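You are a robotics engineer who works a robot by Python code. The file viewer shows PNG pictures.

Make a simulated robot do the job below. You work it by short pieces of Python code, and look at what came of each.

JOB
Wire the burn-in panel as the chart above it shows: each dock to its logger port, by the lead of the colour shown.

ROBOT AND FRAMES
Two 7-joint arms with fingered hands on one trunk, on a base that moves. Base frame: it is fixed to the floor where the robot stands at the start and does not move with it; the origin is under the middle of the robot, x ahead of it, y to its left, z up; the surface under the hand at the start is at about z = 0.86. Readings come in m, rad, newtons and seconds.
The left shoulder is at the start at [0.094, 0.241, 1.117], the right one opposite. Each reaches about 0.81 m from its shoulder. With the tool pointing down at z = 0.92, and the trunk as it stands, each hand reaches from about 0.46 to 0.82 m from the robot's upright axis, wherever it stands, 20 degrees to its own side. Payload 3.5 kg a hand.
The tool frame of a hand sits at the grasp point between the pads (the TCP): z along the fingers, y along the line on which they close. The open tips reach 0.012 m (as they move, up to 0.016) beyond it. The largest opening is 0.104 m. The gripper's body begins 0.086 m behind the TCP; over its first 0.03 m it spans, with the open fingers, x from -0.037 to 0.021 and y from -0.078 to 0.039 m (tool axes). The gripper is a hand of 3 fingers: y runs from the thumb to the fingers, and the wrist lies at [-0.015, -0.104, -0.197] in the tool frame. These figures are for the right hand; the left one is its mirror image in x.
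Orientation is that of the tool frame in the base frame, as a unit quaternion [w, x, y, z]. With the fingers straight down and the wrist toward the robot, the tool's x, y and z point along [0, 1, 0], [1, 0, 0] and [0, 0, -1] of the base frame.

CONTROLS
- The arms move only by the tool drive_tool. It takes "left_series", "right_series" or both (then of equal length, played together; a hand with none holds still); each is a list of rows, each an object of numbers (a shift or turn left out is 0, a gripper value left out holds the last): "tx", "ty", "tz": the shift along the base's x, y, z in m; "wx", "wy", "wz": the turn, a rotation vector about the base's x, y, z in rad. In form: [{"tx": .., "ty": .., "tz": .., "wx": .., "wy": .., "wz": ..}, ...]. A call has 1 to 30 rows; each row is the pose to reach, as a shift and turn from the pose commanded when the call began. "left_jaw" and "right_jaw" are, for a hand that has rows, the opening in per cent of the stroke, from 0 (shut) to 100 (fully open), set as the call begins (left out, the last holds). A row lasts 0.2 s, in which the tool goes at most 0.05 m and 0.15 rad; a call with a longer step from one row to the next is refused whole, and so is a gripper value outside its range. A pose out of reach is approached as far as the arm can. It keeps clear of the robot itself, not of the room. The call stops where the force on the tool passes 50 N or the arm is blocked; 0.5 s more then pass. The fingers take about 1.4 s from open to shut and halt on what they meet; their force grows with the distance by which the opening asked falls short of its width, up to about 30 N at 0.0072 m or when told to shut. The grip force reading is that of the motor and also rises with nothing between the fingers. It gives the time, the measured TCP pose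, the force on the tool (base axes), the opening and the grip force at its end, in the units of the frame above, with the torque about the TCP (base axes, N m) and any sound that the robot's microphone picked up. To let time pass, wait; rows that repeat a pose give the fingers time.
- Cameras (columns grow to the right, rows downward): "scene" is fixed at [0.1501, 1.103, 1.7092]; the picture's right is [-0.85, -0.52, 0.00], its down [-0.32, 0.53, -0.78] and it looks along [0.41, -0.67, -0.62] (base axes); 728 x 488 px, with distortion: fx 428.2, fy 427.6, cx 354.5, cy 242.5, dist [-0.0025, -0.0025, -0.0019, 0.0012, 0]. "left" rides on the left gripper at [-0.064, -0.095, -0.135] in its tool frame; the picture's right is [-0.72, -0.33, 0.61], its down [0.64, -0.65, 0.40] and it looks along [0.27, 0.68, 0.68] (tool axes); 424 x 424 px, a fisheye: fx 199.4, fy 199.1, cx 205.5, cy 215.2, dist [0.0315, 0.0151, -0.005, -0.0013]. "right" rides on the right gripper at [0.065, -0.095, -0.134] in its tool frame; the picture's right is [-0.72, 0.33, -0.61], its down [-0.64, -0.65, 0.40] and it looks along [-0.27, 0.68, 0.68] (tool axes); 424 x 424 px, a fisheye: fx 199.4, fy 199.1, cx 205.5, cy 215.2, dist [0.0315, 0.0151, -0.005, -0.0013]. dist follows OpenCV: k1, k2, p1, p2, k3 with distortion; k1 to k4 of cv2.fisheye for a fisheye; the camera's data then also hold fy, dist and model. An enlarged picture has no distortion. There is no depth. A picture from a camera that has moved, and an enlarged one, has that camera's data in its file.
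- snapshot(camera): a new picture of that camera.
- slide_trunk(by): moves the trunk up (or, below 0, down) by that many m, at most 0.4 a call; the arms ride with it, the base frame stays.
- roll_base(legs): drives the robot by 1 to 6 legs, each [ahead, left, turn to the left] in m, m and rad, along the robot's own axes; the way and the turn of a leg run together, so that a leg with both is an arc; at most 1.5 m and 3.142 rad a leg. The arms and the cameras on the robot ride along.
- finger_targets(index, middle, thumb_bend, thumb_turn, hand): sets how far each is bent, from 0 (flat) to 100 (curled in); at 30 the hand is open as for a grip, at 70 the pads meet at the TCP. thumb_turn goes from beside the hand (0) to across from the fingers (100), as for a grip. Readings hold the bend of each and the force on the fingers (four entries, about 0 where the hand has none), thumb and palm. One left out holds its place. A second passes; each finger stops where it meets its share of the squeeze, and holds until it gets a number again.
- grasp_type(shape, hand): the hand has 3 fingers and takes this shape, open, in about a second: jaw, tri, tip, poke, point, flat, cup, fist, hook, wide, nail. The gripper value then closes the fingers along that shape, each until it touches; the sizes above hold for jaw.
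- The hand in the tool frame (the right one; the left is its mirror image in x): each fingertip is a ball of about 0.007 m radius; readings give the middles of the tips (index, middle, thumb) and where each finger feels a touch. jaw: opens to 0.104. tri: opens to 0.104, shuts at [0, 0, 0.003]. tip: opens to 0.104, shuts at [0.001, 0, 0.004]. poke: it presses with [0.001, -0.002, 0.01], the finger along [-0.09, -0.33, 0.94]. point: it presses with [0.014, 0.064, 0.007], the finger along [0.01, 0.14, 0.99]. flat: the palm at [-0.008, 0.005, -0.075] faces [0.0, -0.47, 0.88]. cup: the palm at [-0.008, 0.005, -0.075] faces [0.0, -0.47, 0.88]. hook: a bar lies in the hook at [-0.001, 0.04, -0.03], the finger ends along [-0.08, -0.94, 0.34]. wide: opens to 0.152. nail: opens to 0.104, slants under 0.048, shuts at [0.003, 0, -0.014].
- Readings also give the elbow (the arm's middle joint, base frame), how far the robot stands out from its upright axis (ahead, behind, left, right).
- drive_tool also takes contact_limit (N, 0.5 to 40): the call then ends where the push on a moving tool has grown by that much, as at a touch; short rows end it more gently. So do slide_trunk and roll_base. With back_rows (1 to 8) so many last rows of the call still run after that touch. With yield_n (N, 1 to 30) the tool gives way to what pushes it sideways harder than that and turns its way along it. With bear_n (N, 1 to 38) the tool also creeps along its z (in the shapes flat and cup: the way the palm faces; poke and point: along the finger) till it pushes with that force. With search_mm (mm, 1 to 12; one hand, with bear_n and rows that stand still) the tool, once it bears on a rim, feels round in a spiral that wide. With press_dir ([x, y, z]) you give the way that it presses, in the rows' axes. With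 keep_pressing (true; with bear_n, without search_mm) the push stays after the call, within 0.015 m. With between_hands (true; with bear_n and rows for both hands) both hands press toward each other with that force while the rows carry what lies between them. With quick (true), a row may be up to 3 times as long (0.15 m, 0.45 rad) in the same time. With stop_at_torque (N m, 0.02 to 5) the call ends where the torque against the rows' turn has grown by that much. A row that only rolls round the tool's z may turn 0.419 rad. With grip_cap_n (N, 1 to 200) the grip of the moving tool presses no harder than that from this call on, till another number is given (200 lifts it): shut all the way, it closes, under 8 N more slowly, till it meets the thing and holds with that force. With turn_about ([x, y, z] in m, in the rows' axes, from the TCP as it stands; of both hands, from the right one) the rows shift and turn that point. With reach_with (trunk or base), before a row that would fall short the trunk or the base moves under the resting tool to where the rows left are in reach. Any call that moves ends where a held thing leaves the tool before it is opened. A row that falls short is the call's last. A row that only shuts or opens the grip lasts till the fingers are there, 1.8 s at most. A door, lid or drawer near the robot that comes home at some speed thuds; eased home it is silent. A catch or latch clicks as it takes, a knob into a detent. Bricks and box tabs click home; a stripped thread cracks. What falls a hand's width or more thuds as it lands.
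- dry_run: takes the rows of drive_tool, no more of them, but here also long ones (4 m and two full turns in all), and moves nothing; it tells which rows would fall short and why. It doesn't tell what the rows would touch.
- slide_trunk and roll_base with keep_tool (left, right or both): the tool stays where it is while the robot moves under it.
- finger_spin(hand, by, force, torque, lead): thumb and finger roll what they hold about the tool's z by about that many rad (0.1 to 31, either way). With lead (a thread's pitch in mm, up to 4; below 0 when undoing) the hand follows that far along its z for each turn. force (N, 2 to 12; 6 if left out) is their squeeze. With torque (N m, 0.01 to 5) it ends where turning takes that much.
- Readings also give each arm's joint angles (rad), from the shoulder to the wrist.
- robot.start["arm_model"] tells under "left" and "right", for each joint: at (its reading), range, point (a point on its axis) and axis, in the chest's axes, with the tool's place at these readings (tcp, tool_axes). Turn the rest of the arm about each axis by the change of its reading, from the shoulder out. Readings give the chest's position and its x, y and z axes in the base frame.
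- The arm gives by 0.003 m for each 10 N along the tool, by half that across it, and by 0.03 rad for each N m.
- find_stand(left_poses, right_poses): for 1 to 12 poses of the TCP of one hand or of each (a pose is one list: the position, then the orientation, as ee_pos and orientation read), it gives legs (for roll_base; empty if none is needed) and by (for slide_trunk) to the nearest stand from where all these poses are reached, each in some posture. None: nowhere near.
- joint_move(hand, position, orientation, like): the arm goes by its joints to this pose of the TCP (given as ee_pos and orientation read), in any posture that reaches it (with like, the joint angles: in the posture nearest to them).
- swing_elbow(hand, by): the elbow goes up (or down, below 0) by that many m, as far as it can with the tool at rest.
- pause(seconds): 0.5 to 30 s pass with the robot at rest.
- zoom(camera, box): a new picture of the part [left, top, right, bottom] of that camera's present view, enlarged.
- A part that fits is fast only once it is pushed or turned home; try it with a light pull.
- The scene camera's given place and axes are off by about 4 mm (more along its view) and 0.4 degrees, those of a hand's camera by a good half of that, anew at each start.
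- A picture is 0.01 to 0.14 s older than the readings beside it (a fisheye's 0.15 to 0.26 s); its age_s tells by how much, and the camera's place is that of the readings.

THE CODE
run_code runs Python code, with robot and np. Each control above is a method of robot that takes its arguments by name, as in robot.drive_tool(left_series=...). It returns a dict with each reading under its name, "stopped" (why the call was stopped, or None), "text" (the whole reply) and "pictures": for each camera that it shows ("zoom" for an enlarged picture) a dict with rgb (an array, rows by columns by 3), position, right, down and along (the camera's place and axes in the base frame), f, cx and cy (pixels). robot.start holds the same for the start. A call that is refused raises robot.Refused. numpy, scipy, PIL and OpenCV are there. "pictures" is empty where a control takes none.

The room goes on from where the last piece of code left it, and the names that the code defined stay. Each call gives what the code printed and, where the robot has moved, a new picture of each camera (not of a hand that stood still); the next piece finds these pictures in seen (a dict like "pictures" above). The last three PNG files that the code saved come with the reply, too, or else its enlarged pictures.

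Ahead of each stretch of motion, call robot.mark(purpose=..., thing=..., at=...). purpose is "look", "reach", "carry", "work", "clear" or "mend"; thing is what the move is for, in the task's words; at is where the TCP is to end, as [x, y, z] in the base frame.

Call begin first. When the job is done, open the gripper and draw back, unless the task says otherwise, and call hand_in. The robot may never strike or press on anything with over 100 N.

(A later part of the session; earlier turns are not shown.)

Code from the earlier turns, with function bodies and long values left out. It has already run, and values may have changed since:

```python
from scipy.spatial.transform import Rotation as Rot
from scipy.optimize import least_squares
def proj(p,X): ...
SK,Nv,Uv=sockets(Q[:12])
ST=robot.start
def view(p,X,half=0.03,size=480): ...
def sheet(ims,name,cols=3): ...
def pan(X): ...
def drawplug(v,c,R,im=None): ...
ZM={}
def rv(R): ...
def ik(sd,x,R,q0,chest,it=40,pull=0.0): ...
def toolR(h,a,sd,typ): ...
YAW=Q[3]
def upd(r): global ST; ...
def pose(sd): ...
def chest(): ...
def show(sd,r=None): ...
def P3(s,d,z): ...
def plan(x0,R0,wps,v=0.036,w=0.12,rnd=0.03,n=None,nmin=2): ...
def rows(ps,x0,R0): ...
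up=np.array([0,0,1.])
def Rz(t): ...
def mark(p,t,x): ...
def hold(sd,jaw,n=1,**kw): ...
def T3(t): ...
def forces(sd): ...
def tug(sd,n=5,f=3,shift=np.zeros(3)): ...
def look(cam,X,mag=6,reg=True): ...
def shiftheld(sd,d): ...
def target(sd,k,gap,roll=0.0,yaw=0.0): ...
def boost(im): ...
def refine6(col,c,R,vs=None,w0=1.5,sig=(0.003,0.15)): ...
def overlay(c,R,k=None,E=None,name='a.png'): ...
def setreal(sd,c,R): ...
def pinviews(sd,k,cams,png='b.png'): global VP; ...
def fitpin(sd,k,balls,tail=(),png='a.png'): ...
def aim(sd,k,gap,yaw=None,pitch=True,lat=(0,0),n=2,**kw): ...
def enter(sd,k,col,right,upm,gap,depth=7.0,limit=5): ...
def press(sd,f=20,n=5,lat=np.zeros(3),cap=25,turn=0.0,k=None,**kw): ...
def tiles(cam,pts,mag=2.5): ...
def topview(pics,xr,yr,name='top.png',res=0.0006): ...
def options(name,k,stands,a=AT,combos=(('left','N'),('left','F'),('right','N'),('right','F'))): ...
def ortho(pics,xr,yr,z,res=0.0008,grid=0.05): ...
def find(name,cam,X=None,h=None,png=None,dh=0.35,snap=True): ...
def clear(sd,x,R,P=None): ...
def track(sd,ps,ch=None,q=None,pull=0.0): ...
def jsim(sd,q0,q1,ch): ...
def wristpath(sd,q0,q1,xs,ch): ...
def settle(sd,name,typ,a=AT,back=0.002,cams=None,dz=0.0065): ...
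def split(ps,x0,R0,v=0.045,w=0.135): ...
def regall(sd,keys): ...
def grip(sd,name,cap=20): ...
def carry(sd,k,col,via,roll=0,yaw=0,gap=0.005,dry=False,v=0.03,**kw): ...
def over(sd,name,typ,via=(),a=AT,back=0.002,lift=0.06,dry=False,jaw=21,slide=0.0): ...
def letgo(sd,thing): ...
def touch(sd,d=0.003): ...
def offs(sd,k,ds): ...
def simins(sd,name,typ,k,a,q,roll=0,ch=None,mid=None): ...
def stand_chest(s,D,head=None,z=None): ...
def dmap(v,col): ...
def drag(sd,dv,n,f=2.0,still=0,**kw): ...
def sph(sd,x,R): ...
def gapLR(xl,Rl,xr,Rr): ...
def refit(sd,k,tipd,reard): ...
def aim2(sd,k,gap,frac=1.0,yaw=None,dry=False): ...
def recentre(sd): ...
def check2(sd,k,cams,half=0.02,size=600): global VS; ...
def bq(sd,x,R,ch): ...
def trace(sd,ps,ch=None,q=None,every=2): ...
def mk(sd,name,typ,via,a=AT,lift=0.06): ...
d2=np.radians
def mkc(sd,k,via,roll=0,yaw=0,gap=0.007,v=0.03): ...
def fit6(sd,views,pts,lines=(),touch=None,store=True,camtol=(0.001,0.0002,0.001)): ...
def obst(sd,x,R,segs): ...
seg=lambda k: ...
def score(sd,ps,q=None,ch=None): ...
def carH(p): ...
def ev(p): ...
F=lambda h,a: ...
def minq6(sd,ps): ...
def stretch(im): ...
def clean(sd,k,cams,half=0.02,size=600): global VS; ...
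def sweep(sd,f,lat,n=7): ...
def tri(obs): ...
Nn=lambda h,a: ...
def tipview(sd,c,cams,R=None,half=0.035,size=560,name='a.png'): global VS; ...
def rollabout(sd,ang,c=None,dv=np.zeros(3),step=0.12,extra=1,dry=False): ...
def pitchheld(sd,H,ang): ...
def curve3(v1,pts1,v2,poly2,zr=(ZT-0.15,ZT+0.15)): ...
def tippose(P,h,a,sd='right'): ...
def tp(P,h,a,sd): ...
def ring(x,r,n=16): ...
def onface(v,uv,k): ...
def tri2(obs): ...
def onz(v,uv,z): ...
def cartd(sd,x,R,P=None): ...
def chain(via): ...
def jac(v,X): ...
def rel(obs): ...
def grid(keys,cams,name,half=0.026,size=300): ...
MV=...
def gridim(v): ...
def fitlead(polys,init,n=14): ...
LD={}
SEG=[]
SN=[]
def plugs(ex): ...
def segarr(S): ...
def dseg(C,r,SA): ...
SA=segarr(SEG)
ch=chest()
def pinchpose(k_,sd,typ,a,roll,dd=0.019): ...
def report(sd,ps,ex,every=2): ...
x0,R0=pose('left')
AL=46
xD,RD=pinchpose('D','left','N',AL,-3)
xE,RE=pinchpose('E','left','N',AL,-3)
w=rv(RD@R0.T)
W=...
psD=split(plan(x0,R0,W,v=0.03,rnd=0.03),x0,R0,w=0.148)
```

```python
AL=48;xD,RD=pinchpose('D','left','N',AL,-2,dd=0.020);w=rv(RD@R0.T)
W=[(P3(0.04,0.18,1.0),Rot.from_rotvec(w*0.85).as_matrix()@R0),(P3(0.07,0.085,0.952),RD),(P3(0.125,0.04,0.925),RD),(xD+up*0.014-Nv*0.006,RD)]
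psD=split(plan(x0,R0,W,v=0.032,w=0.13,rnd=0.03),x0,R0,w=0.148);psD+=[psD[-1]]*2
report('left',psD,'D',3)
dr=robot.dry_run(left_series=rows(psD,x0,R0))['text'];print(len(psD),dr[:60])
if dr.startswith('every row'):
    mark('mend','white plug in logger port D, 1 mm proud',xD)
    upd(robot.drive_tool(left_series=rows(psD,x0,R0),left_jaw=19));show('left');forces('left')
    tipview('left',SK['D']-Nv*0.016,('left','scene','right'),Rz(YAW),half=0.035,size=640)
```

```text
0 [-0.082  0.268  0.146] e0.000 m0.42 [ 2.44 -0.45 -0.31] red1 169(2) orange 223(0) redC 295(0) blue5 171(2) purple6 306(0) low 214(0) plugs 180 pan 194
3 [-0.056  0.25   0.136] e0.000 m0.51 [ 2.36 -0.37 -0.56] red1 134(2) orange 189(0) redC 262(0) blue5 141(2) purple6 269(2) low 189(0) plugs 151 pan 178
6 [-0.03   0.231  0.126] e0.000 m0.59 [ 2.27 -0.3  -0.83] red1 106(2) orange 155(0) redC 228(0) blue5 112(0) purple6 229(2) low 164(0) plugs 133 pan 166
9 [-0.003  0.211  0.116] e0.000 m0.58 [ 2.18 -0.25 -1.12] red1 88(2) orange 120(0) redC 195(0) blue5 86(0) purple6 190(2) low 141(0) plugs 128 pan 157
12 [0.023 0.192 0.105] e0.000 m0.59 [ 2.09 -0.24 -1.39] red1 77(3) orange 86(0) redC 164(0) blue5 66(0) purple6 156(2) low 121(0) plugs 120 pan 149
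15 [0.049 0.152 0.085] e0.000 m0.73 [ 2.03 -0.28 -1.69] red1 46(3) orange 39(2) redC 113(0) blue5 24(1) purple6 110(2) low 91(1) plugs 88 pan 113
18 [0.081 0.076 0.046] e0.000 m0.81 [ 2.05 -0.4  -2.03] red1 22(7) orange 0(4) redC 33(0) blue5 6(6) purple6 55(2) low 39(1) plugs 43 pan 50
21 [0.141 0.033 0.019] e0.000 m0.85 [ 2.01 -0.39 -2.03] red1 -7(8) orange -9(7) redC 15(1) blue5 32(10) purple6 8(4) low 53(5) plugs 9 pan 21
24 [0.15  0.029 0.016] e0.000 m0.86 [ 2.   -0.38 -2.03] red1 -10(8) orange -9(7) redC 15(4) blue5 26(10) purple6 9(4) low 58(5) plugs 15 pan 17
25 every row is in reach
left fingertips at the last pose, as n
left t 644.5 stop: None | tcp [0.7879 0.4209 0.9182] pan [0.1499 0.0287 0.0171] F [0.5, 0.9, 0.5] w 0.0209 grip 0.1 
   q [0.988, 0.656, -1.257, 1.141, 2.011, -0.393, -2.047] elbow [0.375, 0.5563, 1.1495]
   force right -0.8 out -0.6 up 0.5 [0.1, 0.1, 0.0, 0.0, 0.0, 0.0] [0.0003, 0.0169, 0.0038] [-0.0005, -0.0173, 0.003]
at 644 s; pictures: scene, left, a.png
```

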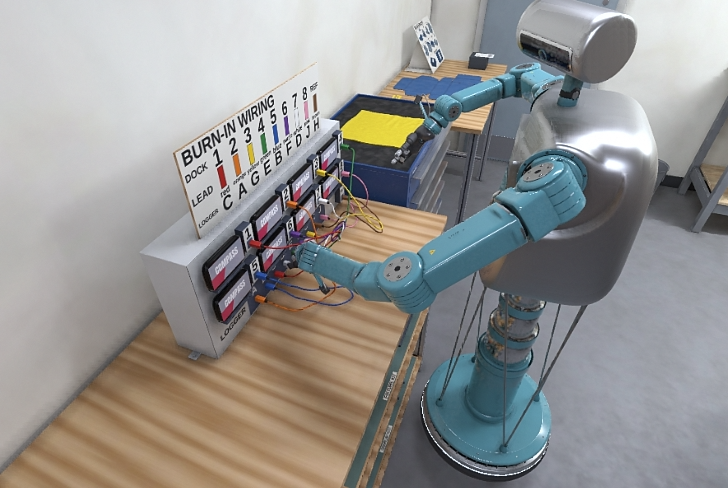

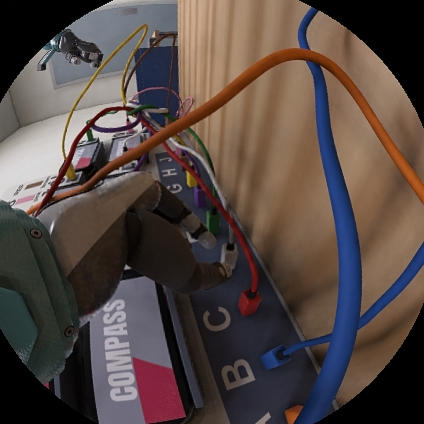

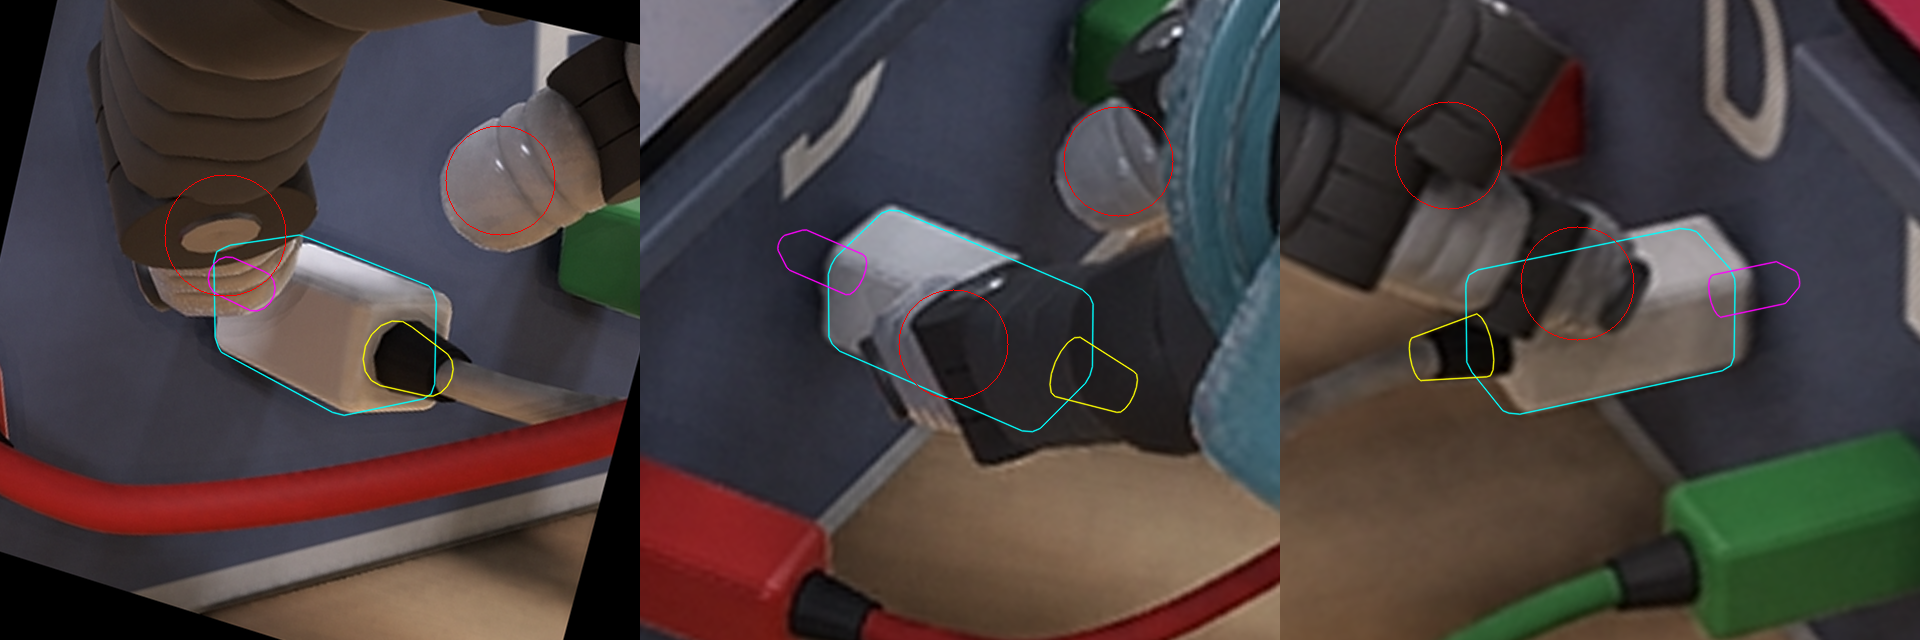

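```python
x0,R0=pose('left');sh=xD+Uv*0.0005-up*0.0005-x0
upd(robot.drive_tool(left_series=[T3(sh*f) for f in (0.35,0.7,0.93,1)],contact_limit=3));show('left')
hold('left',0,grip_cap_n=25);forces('left')
x,R=pose('left');T_=np.array(ST['left_fingertips']);print('mid',[round((x+R@(T_[0]+T_[2])/2-SK['D'])@d*1e3,1) for d in (Uv,up,-Nv)])
def gapv(k_): return [drawplug(v,SK[k_]-Nv*0.014,Rz(YAW),np.clip((v['rgb']/255.)**0.6*255,0,255).astype(np.uint8)) for v in [view(look(cm,SK[k_]),SK[k_]-Nv*0.008,0.022,500) for cm in ('left','scene','right')]]
g0=gapv('D');sheet(g0,'a.png',3)
```

```text
left t 645.6 stop: None | tcp [0.7935 0.4219 0.9025] pan [0.1499 0.023  0.0014] F [-0.2, 0.2, 0.5] w 0.0209 grip 0.1 
   q [0.951, 0.597, -1.19, 1.042, 2.042, -0.431, -2.15] elbow [0.3812, 0.5435, 1.1365]
left t 647.1 stop: None | tcp [0.7937 0.4217 0.9023] pan [0.1501 0.0228 0.0012] F [1.2, -0.1, 0.0] w 0.0096 grip 25.1 
   q [0.951, 0.597, -1.192, 1.04, 2.04, -0.429, -2.149] elbow [0.3786, 0.5393, 1.1366]
   fingers [21.8, 0.1, 0.0, 0.0, 21.8, 0.0] [[-0.0009, 0.011, 0.0029], [0.0088, -0.003, -0.0528], [0.0007, -0.0109, 0.0022]]
   force right 0.3 out -1.2 up 0.0 [21.8, 0.1, 0.0, 0.0, 21.8, 0.0] [-0.0009, 0.011, 0.0029] [0.0007, -0.0109, 0.0022]
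mid [np.float64(0.2), np.float64(-0.6), np.float64(21.0)]
at 647 s; pictures: scene, left, a.png
```

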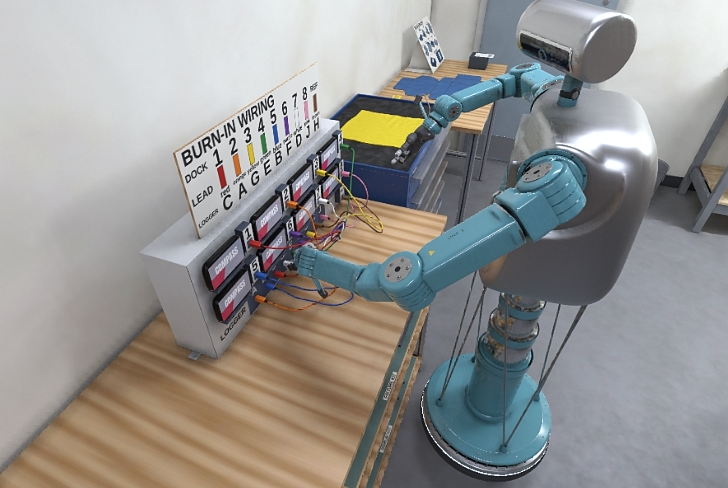

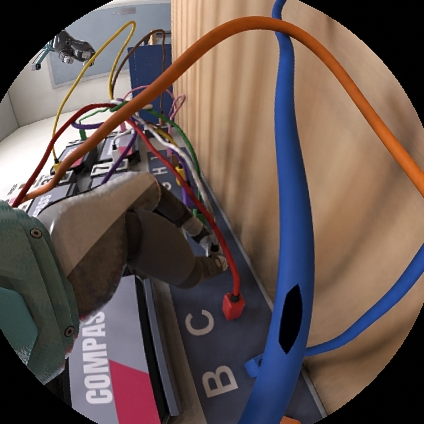

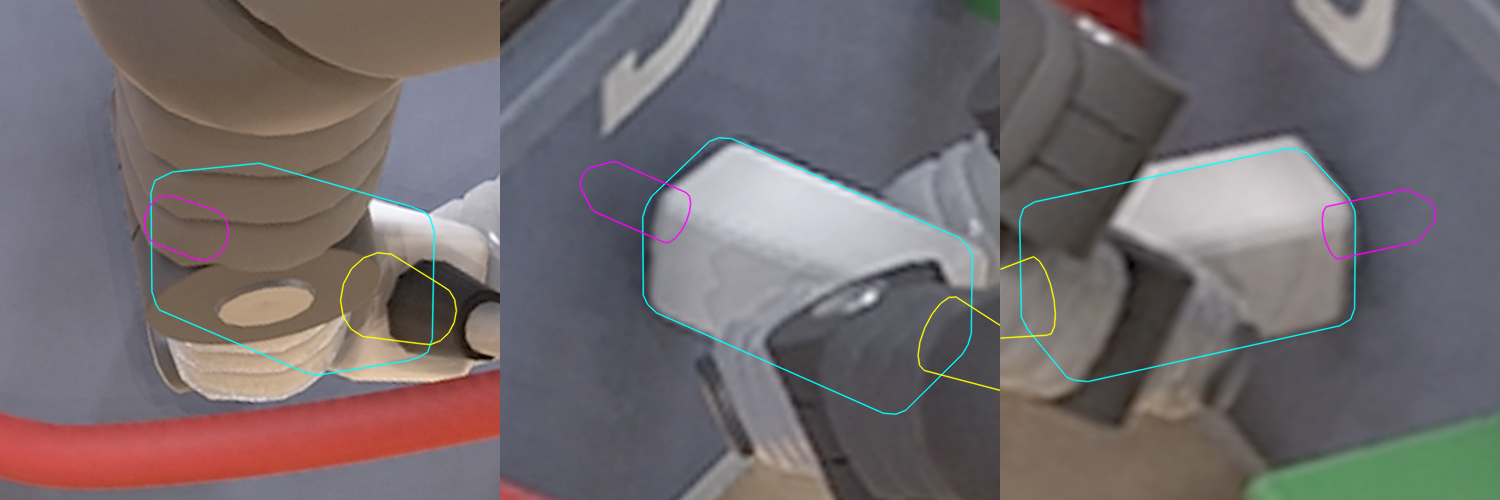

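```python
mark('work','press the white plug home in logger port D',pose('left')[0]+Nv*0.001)
ok=press('left',17,n=6);print(ok)
g1=gapv('D');sheet(g0+g1,'a.png',3)
```

```text
left t 648.5 stop: None | tcp [0.7984 0.4203 0.9013] pan [0.1523 0.0184 0.0002] F [-16.5, -2.1, 3.2] w 0.0099 grip 24.6 
   q [0.956, 0.564, -1.168, 0.981, 2.049, -0.471, -2.18] elbow [0.3875, 0.5342, 1.1371]
   force right -0.8 out 16.6 up 3.2 [24.8, 0.1, 0.0, 0.0, 26.3, 0.1] [-0.0006, 0.0096, 0.0026] [-0.0021, -0.0115, 0.0015]
   went 4.4 mm
False
at 649 s; pictures: scene, left, a.png
```

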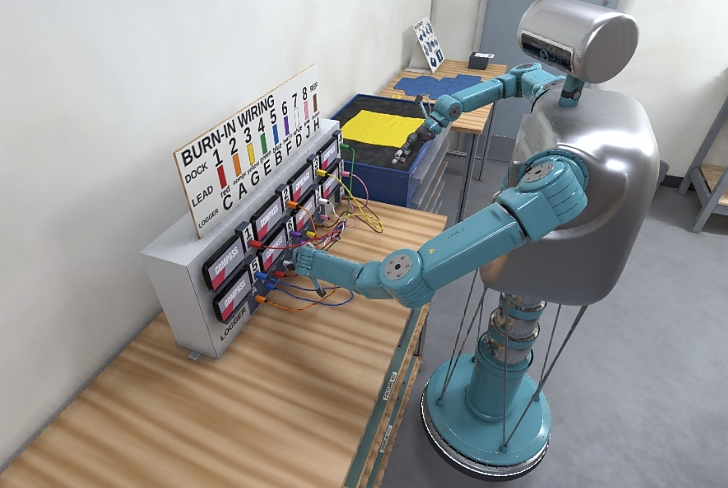

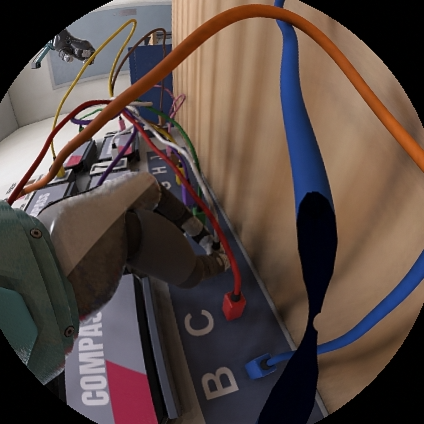

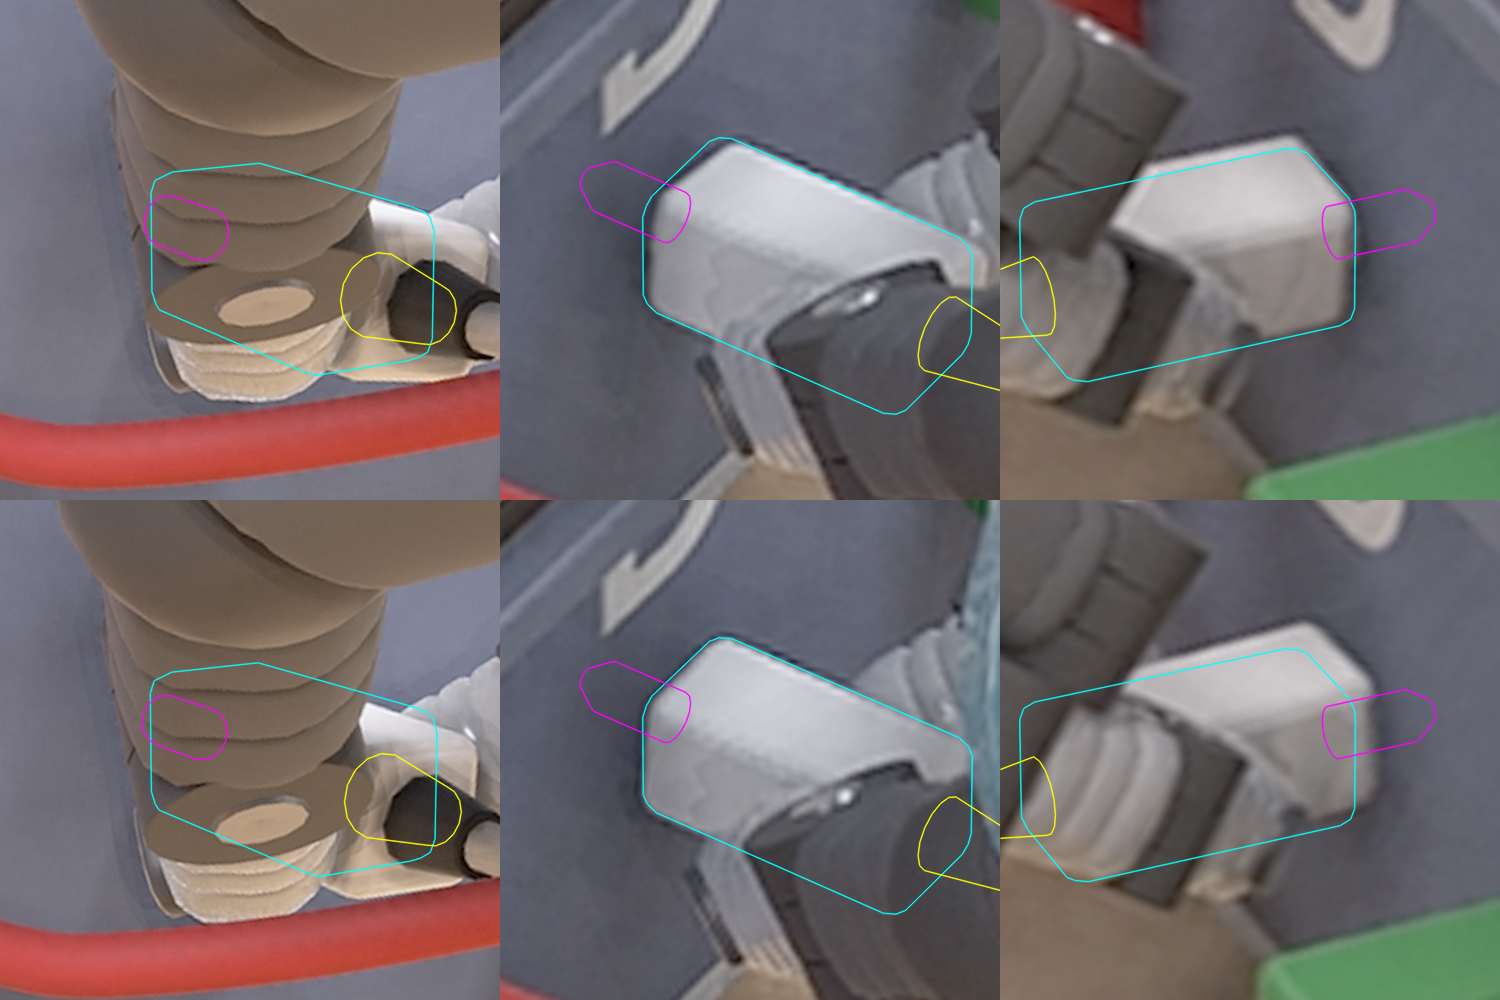

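```python
r_=tug('left',n=4,f=2.0)
g2=gapv('D');sheet(g1+g2,'a.png',3)
```

```text
left t 649.7 stop: None | tcp [0.7939 0.4222 0.9023] pan [0.1496 0.0225 0.0012] F [7.0, -0.5, 0.1] w 0.0095 grip 25.0 
   q [0.944, 0.595, -1.176, 1.042, 2.026, -0.433, -2.145] elbow [0.3806, 0.5396, 1.136]
   force right 1.7 out -6.8 up 0.1 [22.4, 0.0, 0.0, 0.1, 21.3, 0.0] [-0.0008, 0.0107, 0.0029] [0.0002, -0.0108, 0.0021]
   mean [0.11, -0.74, 0.29]
at 650 s; pictures: scene, left, a.png
```

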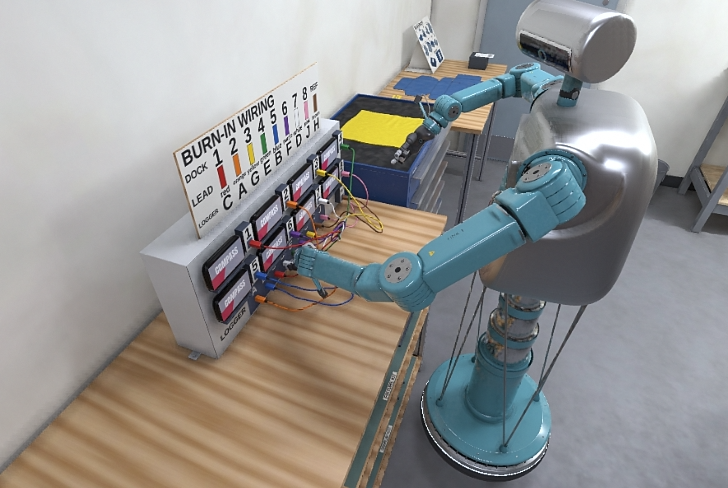

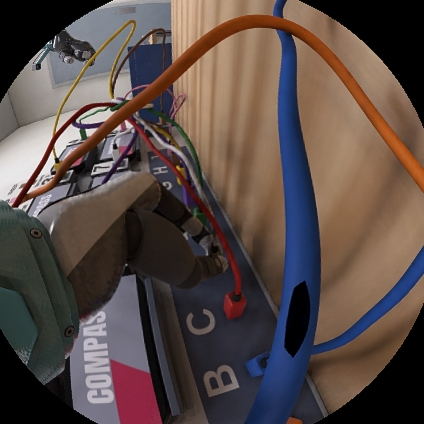

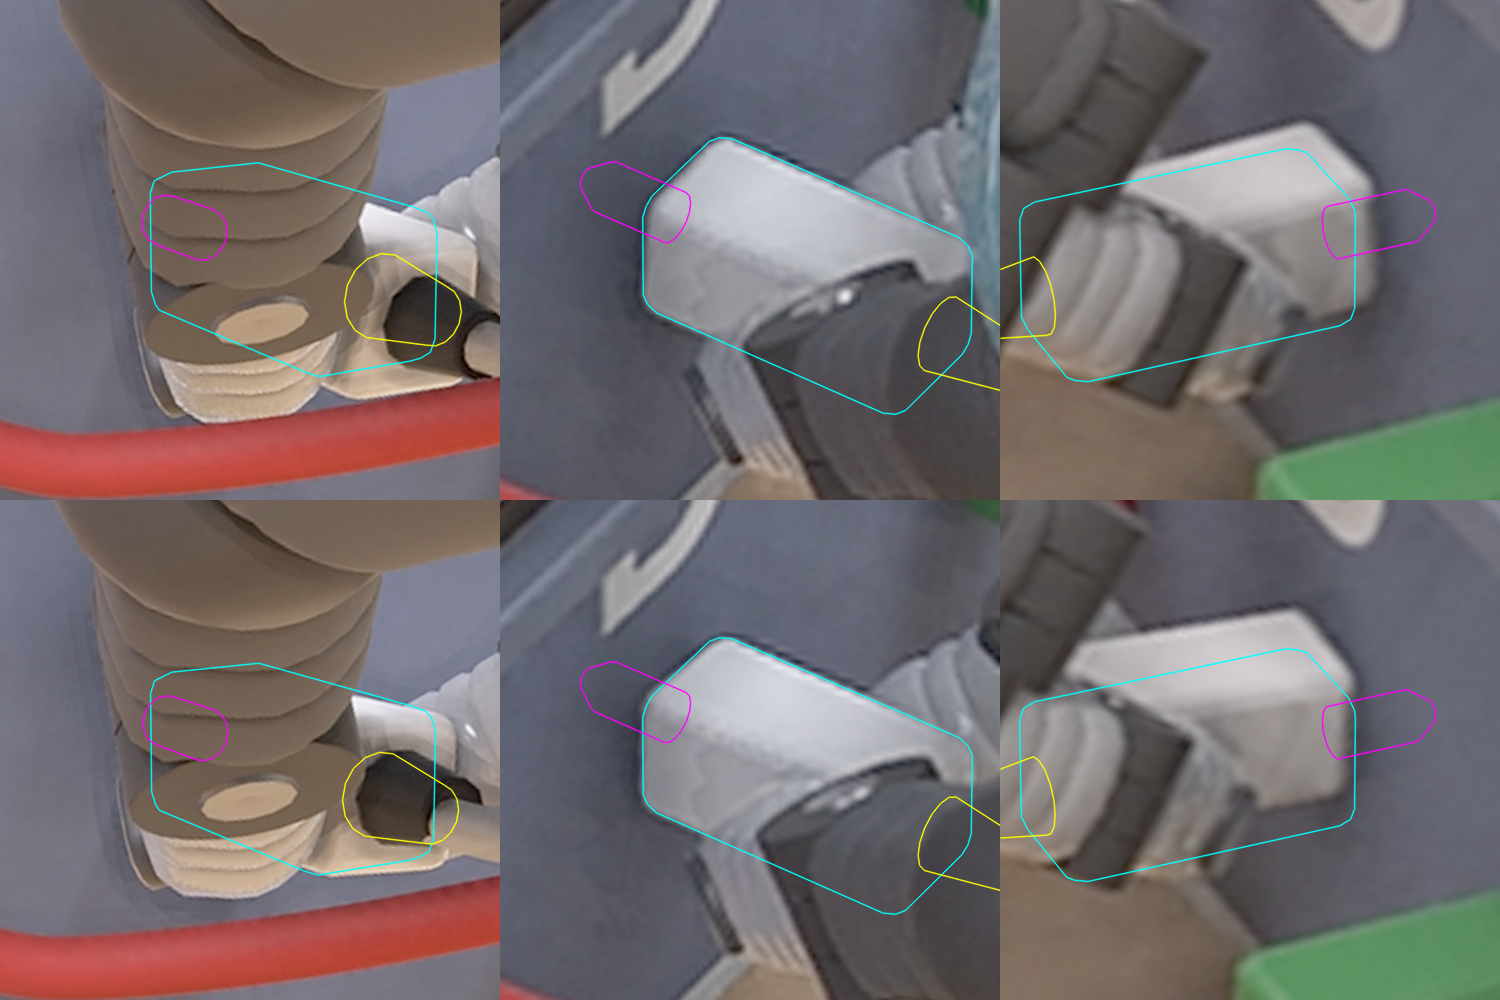

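```python
x0,R0=pose('left');mark('clear','white plug in logger port D',x0+up*0.016-Nv*0.008);hold('left',19);forces('left')
x0,R0=pose('left')
for a,rl in ((50,0),(54,0),(54,4),(58,4)):
    xE,RE=pinchpose('E','left','N',a,rl,dd=0.021);print(a,rl)
    W=[(x0+up*0.018-Nv*0.008,R0),(xE+up*0.017-Nv*0.008,RE)]
    psE=split(plan(x0,R0,W,v=0.02,rnd=0.012),x0,R0)
    report('left',psE+[(xE,RE)],'E',4)
```

```text
left t 651.6 stop: None | tcp [0.7938 0.4224 0.9023] pan [0.1494 0.0226 0.0012] F [-0.7, -0.2, 0.0] w 0.0209 grip 0.1 
   q [0.944, 0.593, -1.175, 1.038, 2.026, -0.435, -2.147] elbow [0.3803, 0.5413, 1.1338]
   fingers [0.1, 0.0, 0.0, 0.0, 0.1, 0.0] [[-0.0009, 0.0162, 0.0047], [0.0087, -0.0043, -0.0509], [-0.0002, -0.0165, 0.0025]]
   force right 0.1 out 0.7 up 0.0 [0.1, 0.0, 0.0, 0.0, 0.1, 0.0] [-0.0009, 0.0162, 0.0047] [-0.0002, -0.0165, 0.0025]
50 0
0 [0.149 0.026 0.008] e0.000 m0.86 [ 2.01 -0.41 -2.09] red1 -2(8) orange -4(7) redC 10(5) blue5 19(10) purple6 17(4) low 50(6) plugs 1 pan 14
4 [0.195 0.032 0.019] e0.000 m1.02 [ 1.77 -0.21 -1.68] red1 -25(8) orange -32(8) redC 11(4) blue5 31(10) purple6 -12(7) low 73(10) plugs 8 pan 20
6 [0.2   0.024 0.002] e0.000 m0.95 [ 1.84 -0.25 -1.85] red1 -12(8) orange -30(8) redC 5(7) blue5 14(10) purple6 -17(7) low 55(10) plugs 0 pan 12
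54 0
0 [0.149 0.026 0.008] e0.000 m0.86 [ 2.01 -0.41 -2.09] red1 -2(8) orange -4(7) redC 10(5) blue5 19(10) purple6 17(4) low 50(6) plugs 1 pan 14
4 [0.195 0.032 0.019] e0.000 m1.03 [ 1.76 -0.14 -1.73] red1 -18(8) orange -30(8) redC 8(4) blue5 24(10) purple6 -8(7) low 64(10) plugs 13 pan 20
6 [0.2   0.024 0.002] e0.000 m0.96 [ 1.82 -0.2  -1.93] red1 -5(8) orange -26(8) redC 1(7) blue5 7(10) purple6 -12(7) low 44(10) plugs 0 pan 12
54 4
0 [0.149 0.026 0.008] e0.000 m0.86 [ 2.01 -0.41 -2.09] red1 -2(8) orange -4(7) redC 10(5) blue5 19(10) purple6 17(4) low 50(6) plugs 1 pan 14
4 [0.195 0.032 0.019] e0.000 m0.92 [ 1.34 -0.11 -1.24] red1 -22(8) orange -27(8) redC 8(4) blue5 30(10) purple6 -11(7) low 70(10) plugs 13 pan 20
6 [0.2   0.024 0.002] e0.000 m0.63 [ 1.46  0.06 -1.2 ] red1 -10(8) orange -23(8) redC 0(7) blue5 13(10) purple6 -15(7) low 51(10) plugs -2 pan 12
58 4
0 [0.149 0.026 0.008] e0.000 m0.86 [ 2.01 -0.41 -2.09] red1 -2(8) orange -4(7) redC 10(5) blue5 19(10) purple6 17(4) low 50(6) plugs 1 pan 14
4 [0.195 0.032 0.019] e0.000 m0.58 [ 1.92  0.14 -1.66] red1 -14(8) orange -24(8) redC 5(4) blue5 23(10) purple6 -7(7) low 61(10) plugs 14 pan 20
6 [0.2   0.024 0.002] e0.000 m0.69 [ 1.7   0.11 -1.53] red1 -2(8) orange -19(8) redC -3(7) blue5 5(10) purple6 -9(7) low 41(10) plugs -2 pan 12
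at 652 s; pictures: scene, left
```

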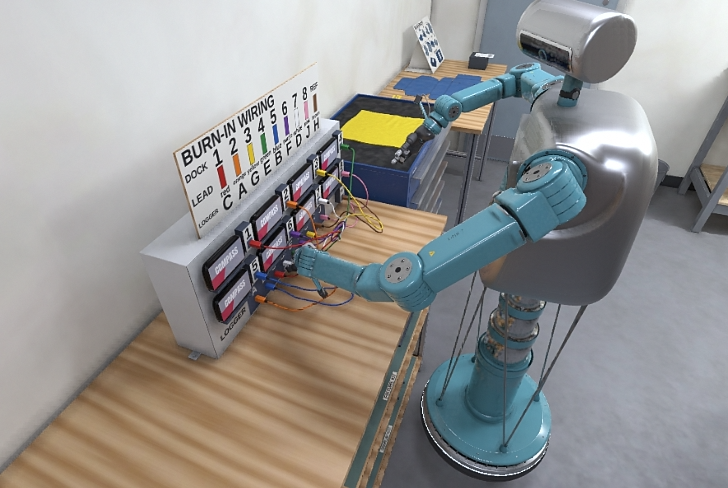

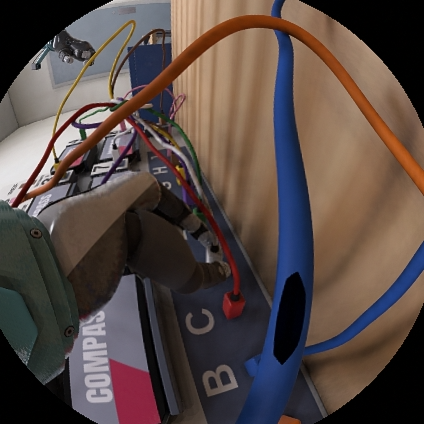

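```python
xE,RE=pinchpose('E','left','N',52,-3,dd=0.021)
W=[(x0+up*0.017-Nv*0.011+Uv*0.002,R0),(xE+up*0.016-Nv*0.010,RE)]
psE=split(plan(x0,R0,W,v=0.02,rnd=0.01),x0,R0);psE+=[psE[-1]]
report('left',psE+[(xE,RE)],'E',2)
mark('mend','green plug in logger port E, 1 mm proud',xE)
upd(robot.drive_tool(left_series=rows(psE,x0,R0),contact_limit=4));show('left');forces('left')
tipview('left',SK['E']-Nv*0.014,('left','scene','right'),Rz(YAW),half=0.035,size=640)
Xc=P3(0.17,0.09,0.98);sheet([view(look('scene',Xc,mag=4),Xc,0.14,800)['rgb'],view(look('right',Xc,mag=3.5),Xc,0.14,800)['rgb']],'b.png',2)
```

```text
0 [0.15  0.027 0.007] e0.000 m0.86 [ 2.   -0.41 -2.09] red1 -2(8) orange -4(7) redC 9(4) blue5 19(10) purple6 17(4) low 50(6) plugs 2 pan 15
2 [0.168 0.034 0.018] e0.000 m0.93 [ 1.93 -0.31 -1.95] red1 -11(8) orange -17(7) redC 9(4) blue5 27(10) purple6 0(4) low 62(10) plugs -1 pan 22
4 [0.195 0.034 0.018] e0.000 m1.00 [ 1.87 -0.22 -1.87] red1 -16(8) orange -31(8) redC 7(4) blue5 24(10) purple6 -7(7) low 63(10) plugs 12 pan 22
6 [0.2   0.034 0.018] e0.000 m1.01 [ 1.85 -0.2  -1.85] red1 -17(8) orange -30(8) redC 8(4) blue5 24(10) purple6 -9(7) low 62(10) plugs 13 pan 22
7 [0.2   0.024 0.002] e0.000 m0.94 [ 1.92 -0.27 -2.04] red1 -5(8) orange -30(8) redC 4(6) blue5 6(10) purple6 -11(7) low 44(10) plugs 2 pan 12
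left t 654.8 stop: None | tcp [0.7894 0.3699 0.9187] pan [0.2003 0.0361 0.0176] F [0.0, 0.2, 1.0] w 0.0218 grip 0.2 
   q [1.005, 0.616, -1.354, 1.234, 1.82, -0.223, -1.834] elbow [0.3833, 0.5473, 1.1455]
   force right -0.2 out -0.0 up 1.0 [0.0, 0.0, 0.1, 0.1, 0.1, 0.1] [0.0, 0.0166, 0.004] [0.0002, -0.0186, 0.0025]
at 655 s; pictures: scene, left, a.png, b.png
```

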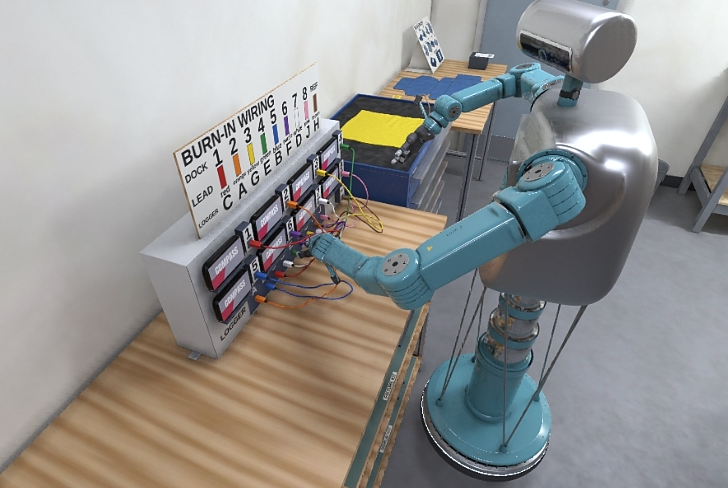

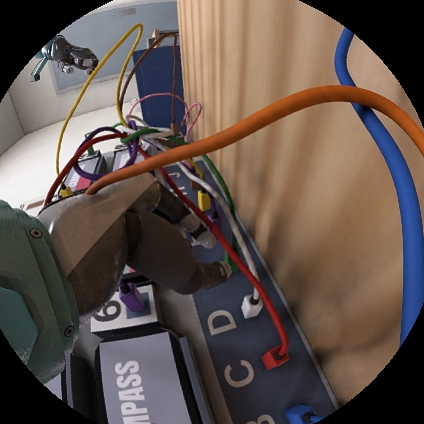

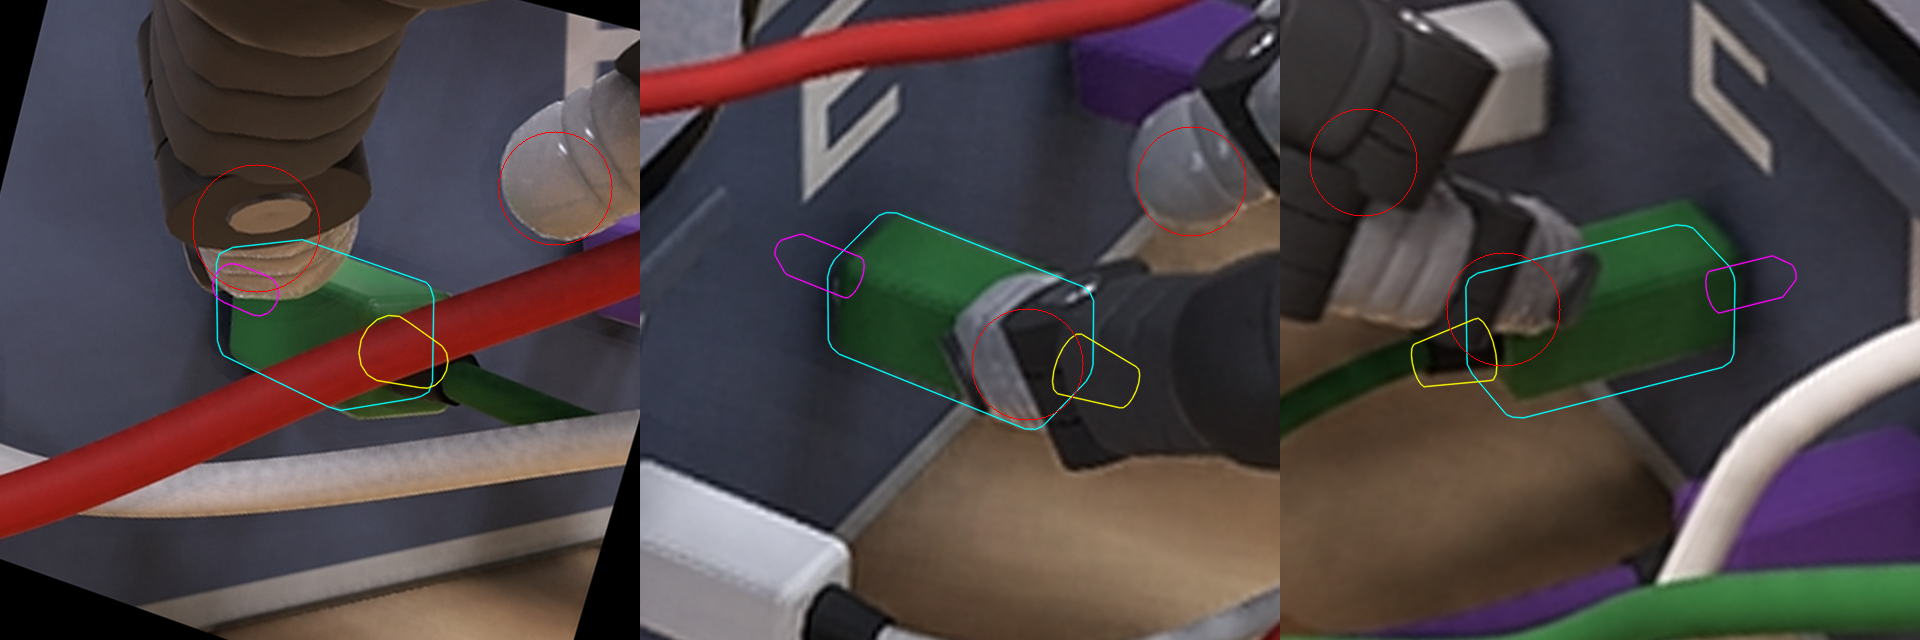

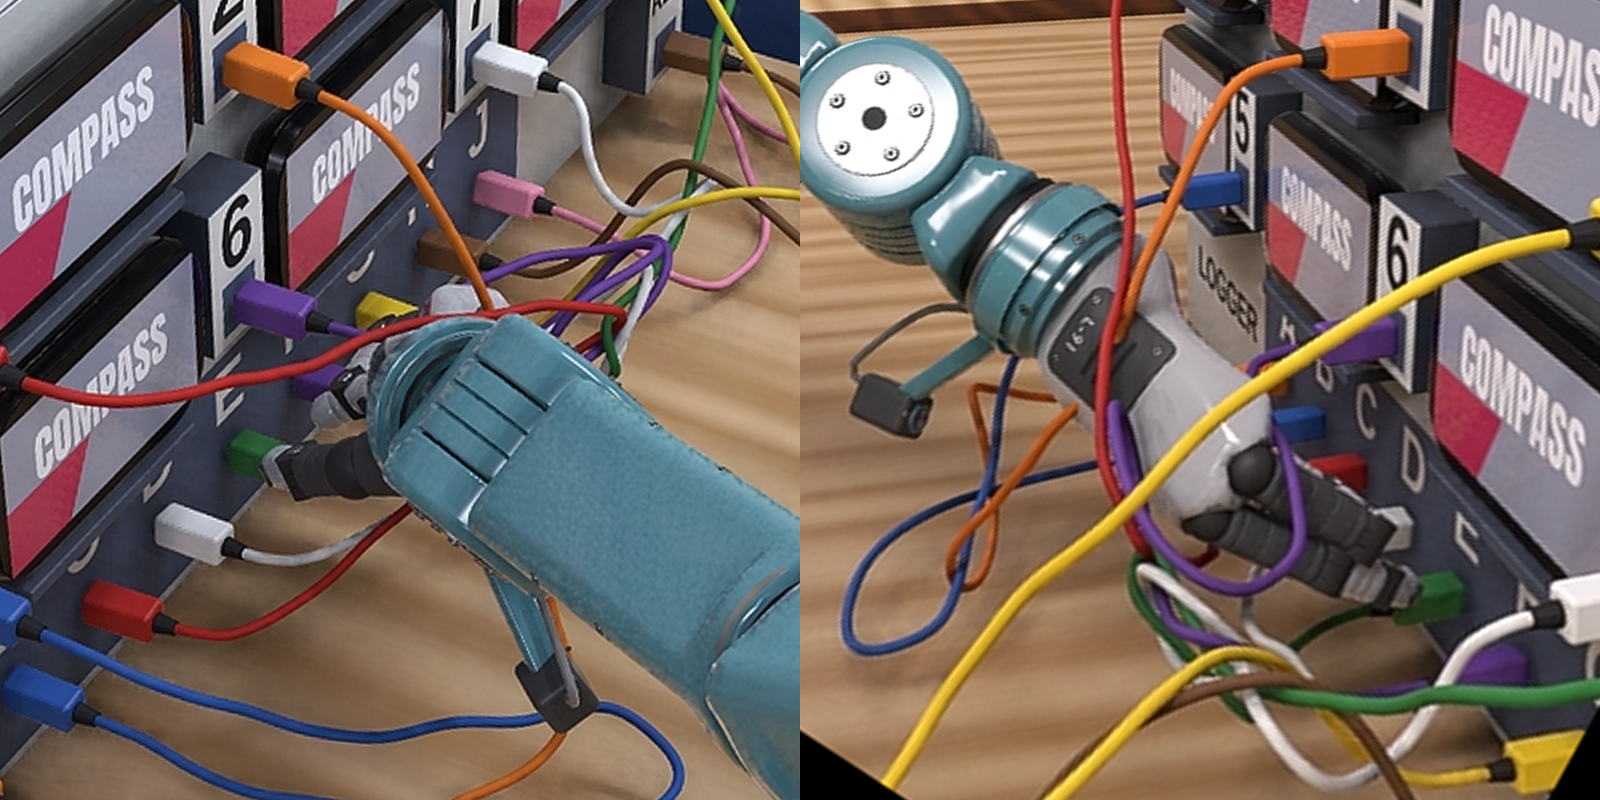

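```python
x0,R0=pose('left');sh=xE+Uv*0.0005-up*0.0006+Nv*0.0005-x0
r_=upd(robot.drive_tool(left_series=[T3(sh*f) for f in (0.35,0.7,0.93,1)],contact_limit=3));show('left')
x,R=pose('left');T_=np.array(ST['left_fingertips']);m_=[round((x+R@(T_[0]+T_[2])/2-SK['E'])@d*1e3,1) for d in (Uv,up,-Nv)];print('mid',m_)
if r_['stopped'] is None and abs(m_[0])<2 and abs(m_[1])<2 and 17<m_[2]<23.5:
    hold('left',0,grip_cap_n=25);forces('left');g0=gapv('E')
    T_=np.array(ST['left_fingertips'])
    if abs(T_[0,0]-T_[2,0])<0.004 and 0.02<T_[0,1]-T_[2,1]<0.029:
        mark('work','press the green plug home in logger port E',pose('left')[0]+Nv*0.001)
        ok=press('left',16,n=6);print(ok);g1=gapv('E');sheet(g0+g1,'a.png',3)
```

```text
left t 656.2 stop: None | tcp [0.802  0.3703 0.9039] pan [0.2021 0.0237 0.0028] F [-0.4, 0.2, 0.8] w 0.0218 grip 0.1 
   q [0.934, 0.534, -1.22, 1.101, 1.894, -0.293, -2.021] elbow [0.387, 0.5251, 1.1265]
mid [np.float64(1.2), np.float64(0.8), np.float64(21.0)]
left t 657.7 stop: None | tcp [0.8021 0.3703 0.9038] pan [0.2022 0.0236 0.0027] F [0.0, 0.0, -0.5] w 0.0085 grip 25.5 
   q [0.934, 0.534, -1.222, 1.1, 1.894, -0.293, -2.021] elbow [0.387, 0.5251, 1.1265]
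   fingers [22.8, 0.0, 0.0, 0.0, 23.0, 0.0] [[-0.0005, 0.0096, 0.0044], [0.0088, -0.004, -0.0517], [-0.0008, -0.0107, 0.0026]]
   force right 0.0 out 0.0 up -0.5 [22.8, 0.0, 0.0, 0.0, 23.0, 0.0] [-0.0005, 0.0096, 0.0044] [-0.0008, -0.0107, 0.0026]
left t 659.0 stop: None | tcp [0.8055 0.3713 0.9018] pan [0.2018 0.02   0.0007] F [-16.0, -1.2, 2.5] w 0.0081 grip 25.0 
   q [0.93, 0.508, -1.189, 1.058, 1.909, -0.328, -2.061] elbow [0.3889, 0.5205, 1.1227]
   force right -1.6 out 16.0 up 2.5 [25.7, 0.0, 0.0, 0.1, 27.9, 0.0] [-0.0005, 0.0096, 0.0044] [-0.0014, -0.0113, 0.0014]
   went 3.5 mm
False
at 659 s; pictures: scene, left, a.png
```

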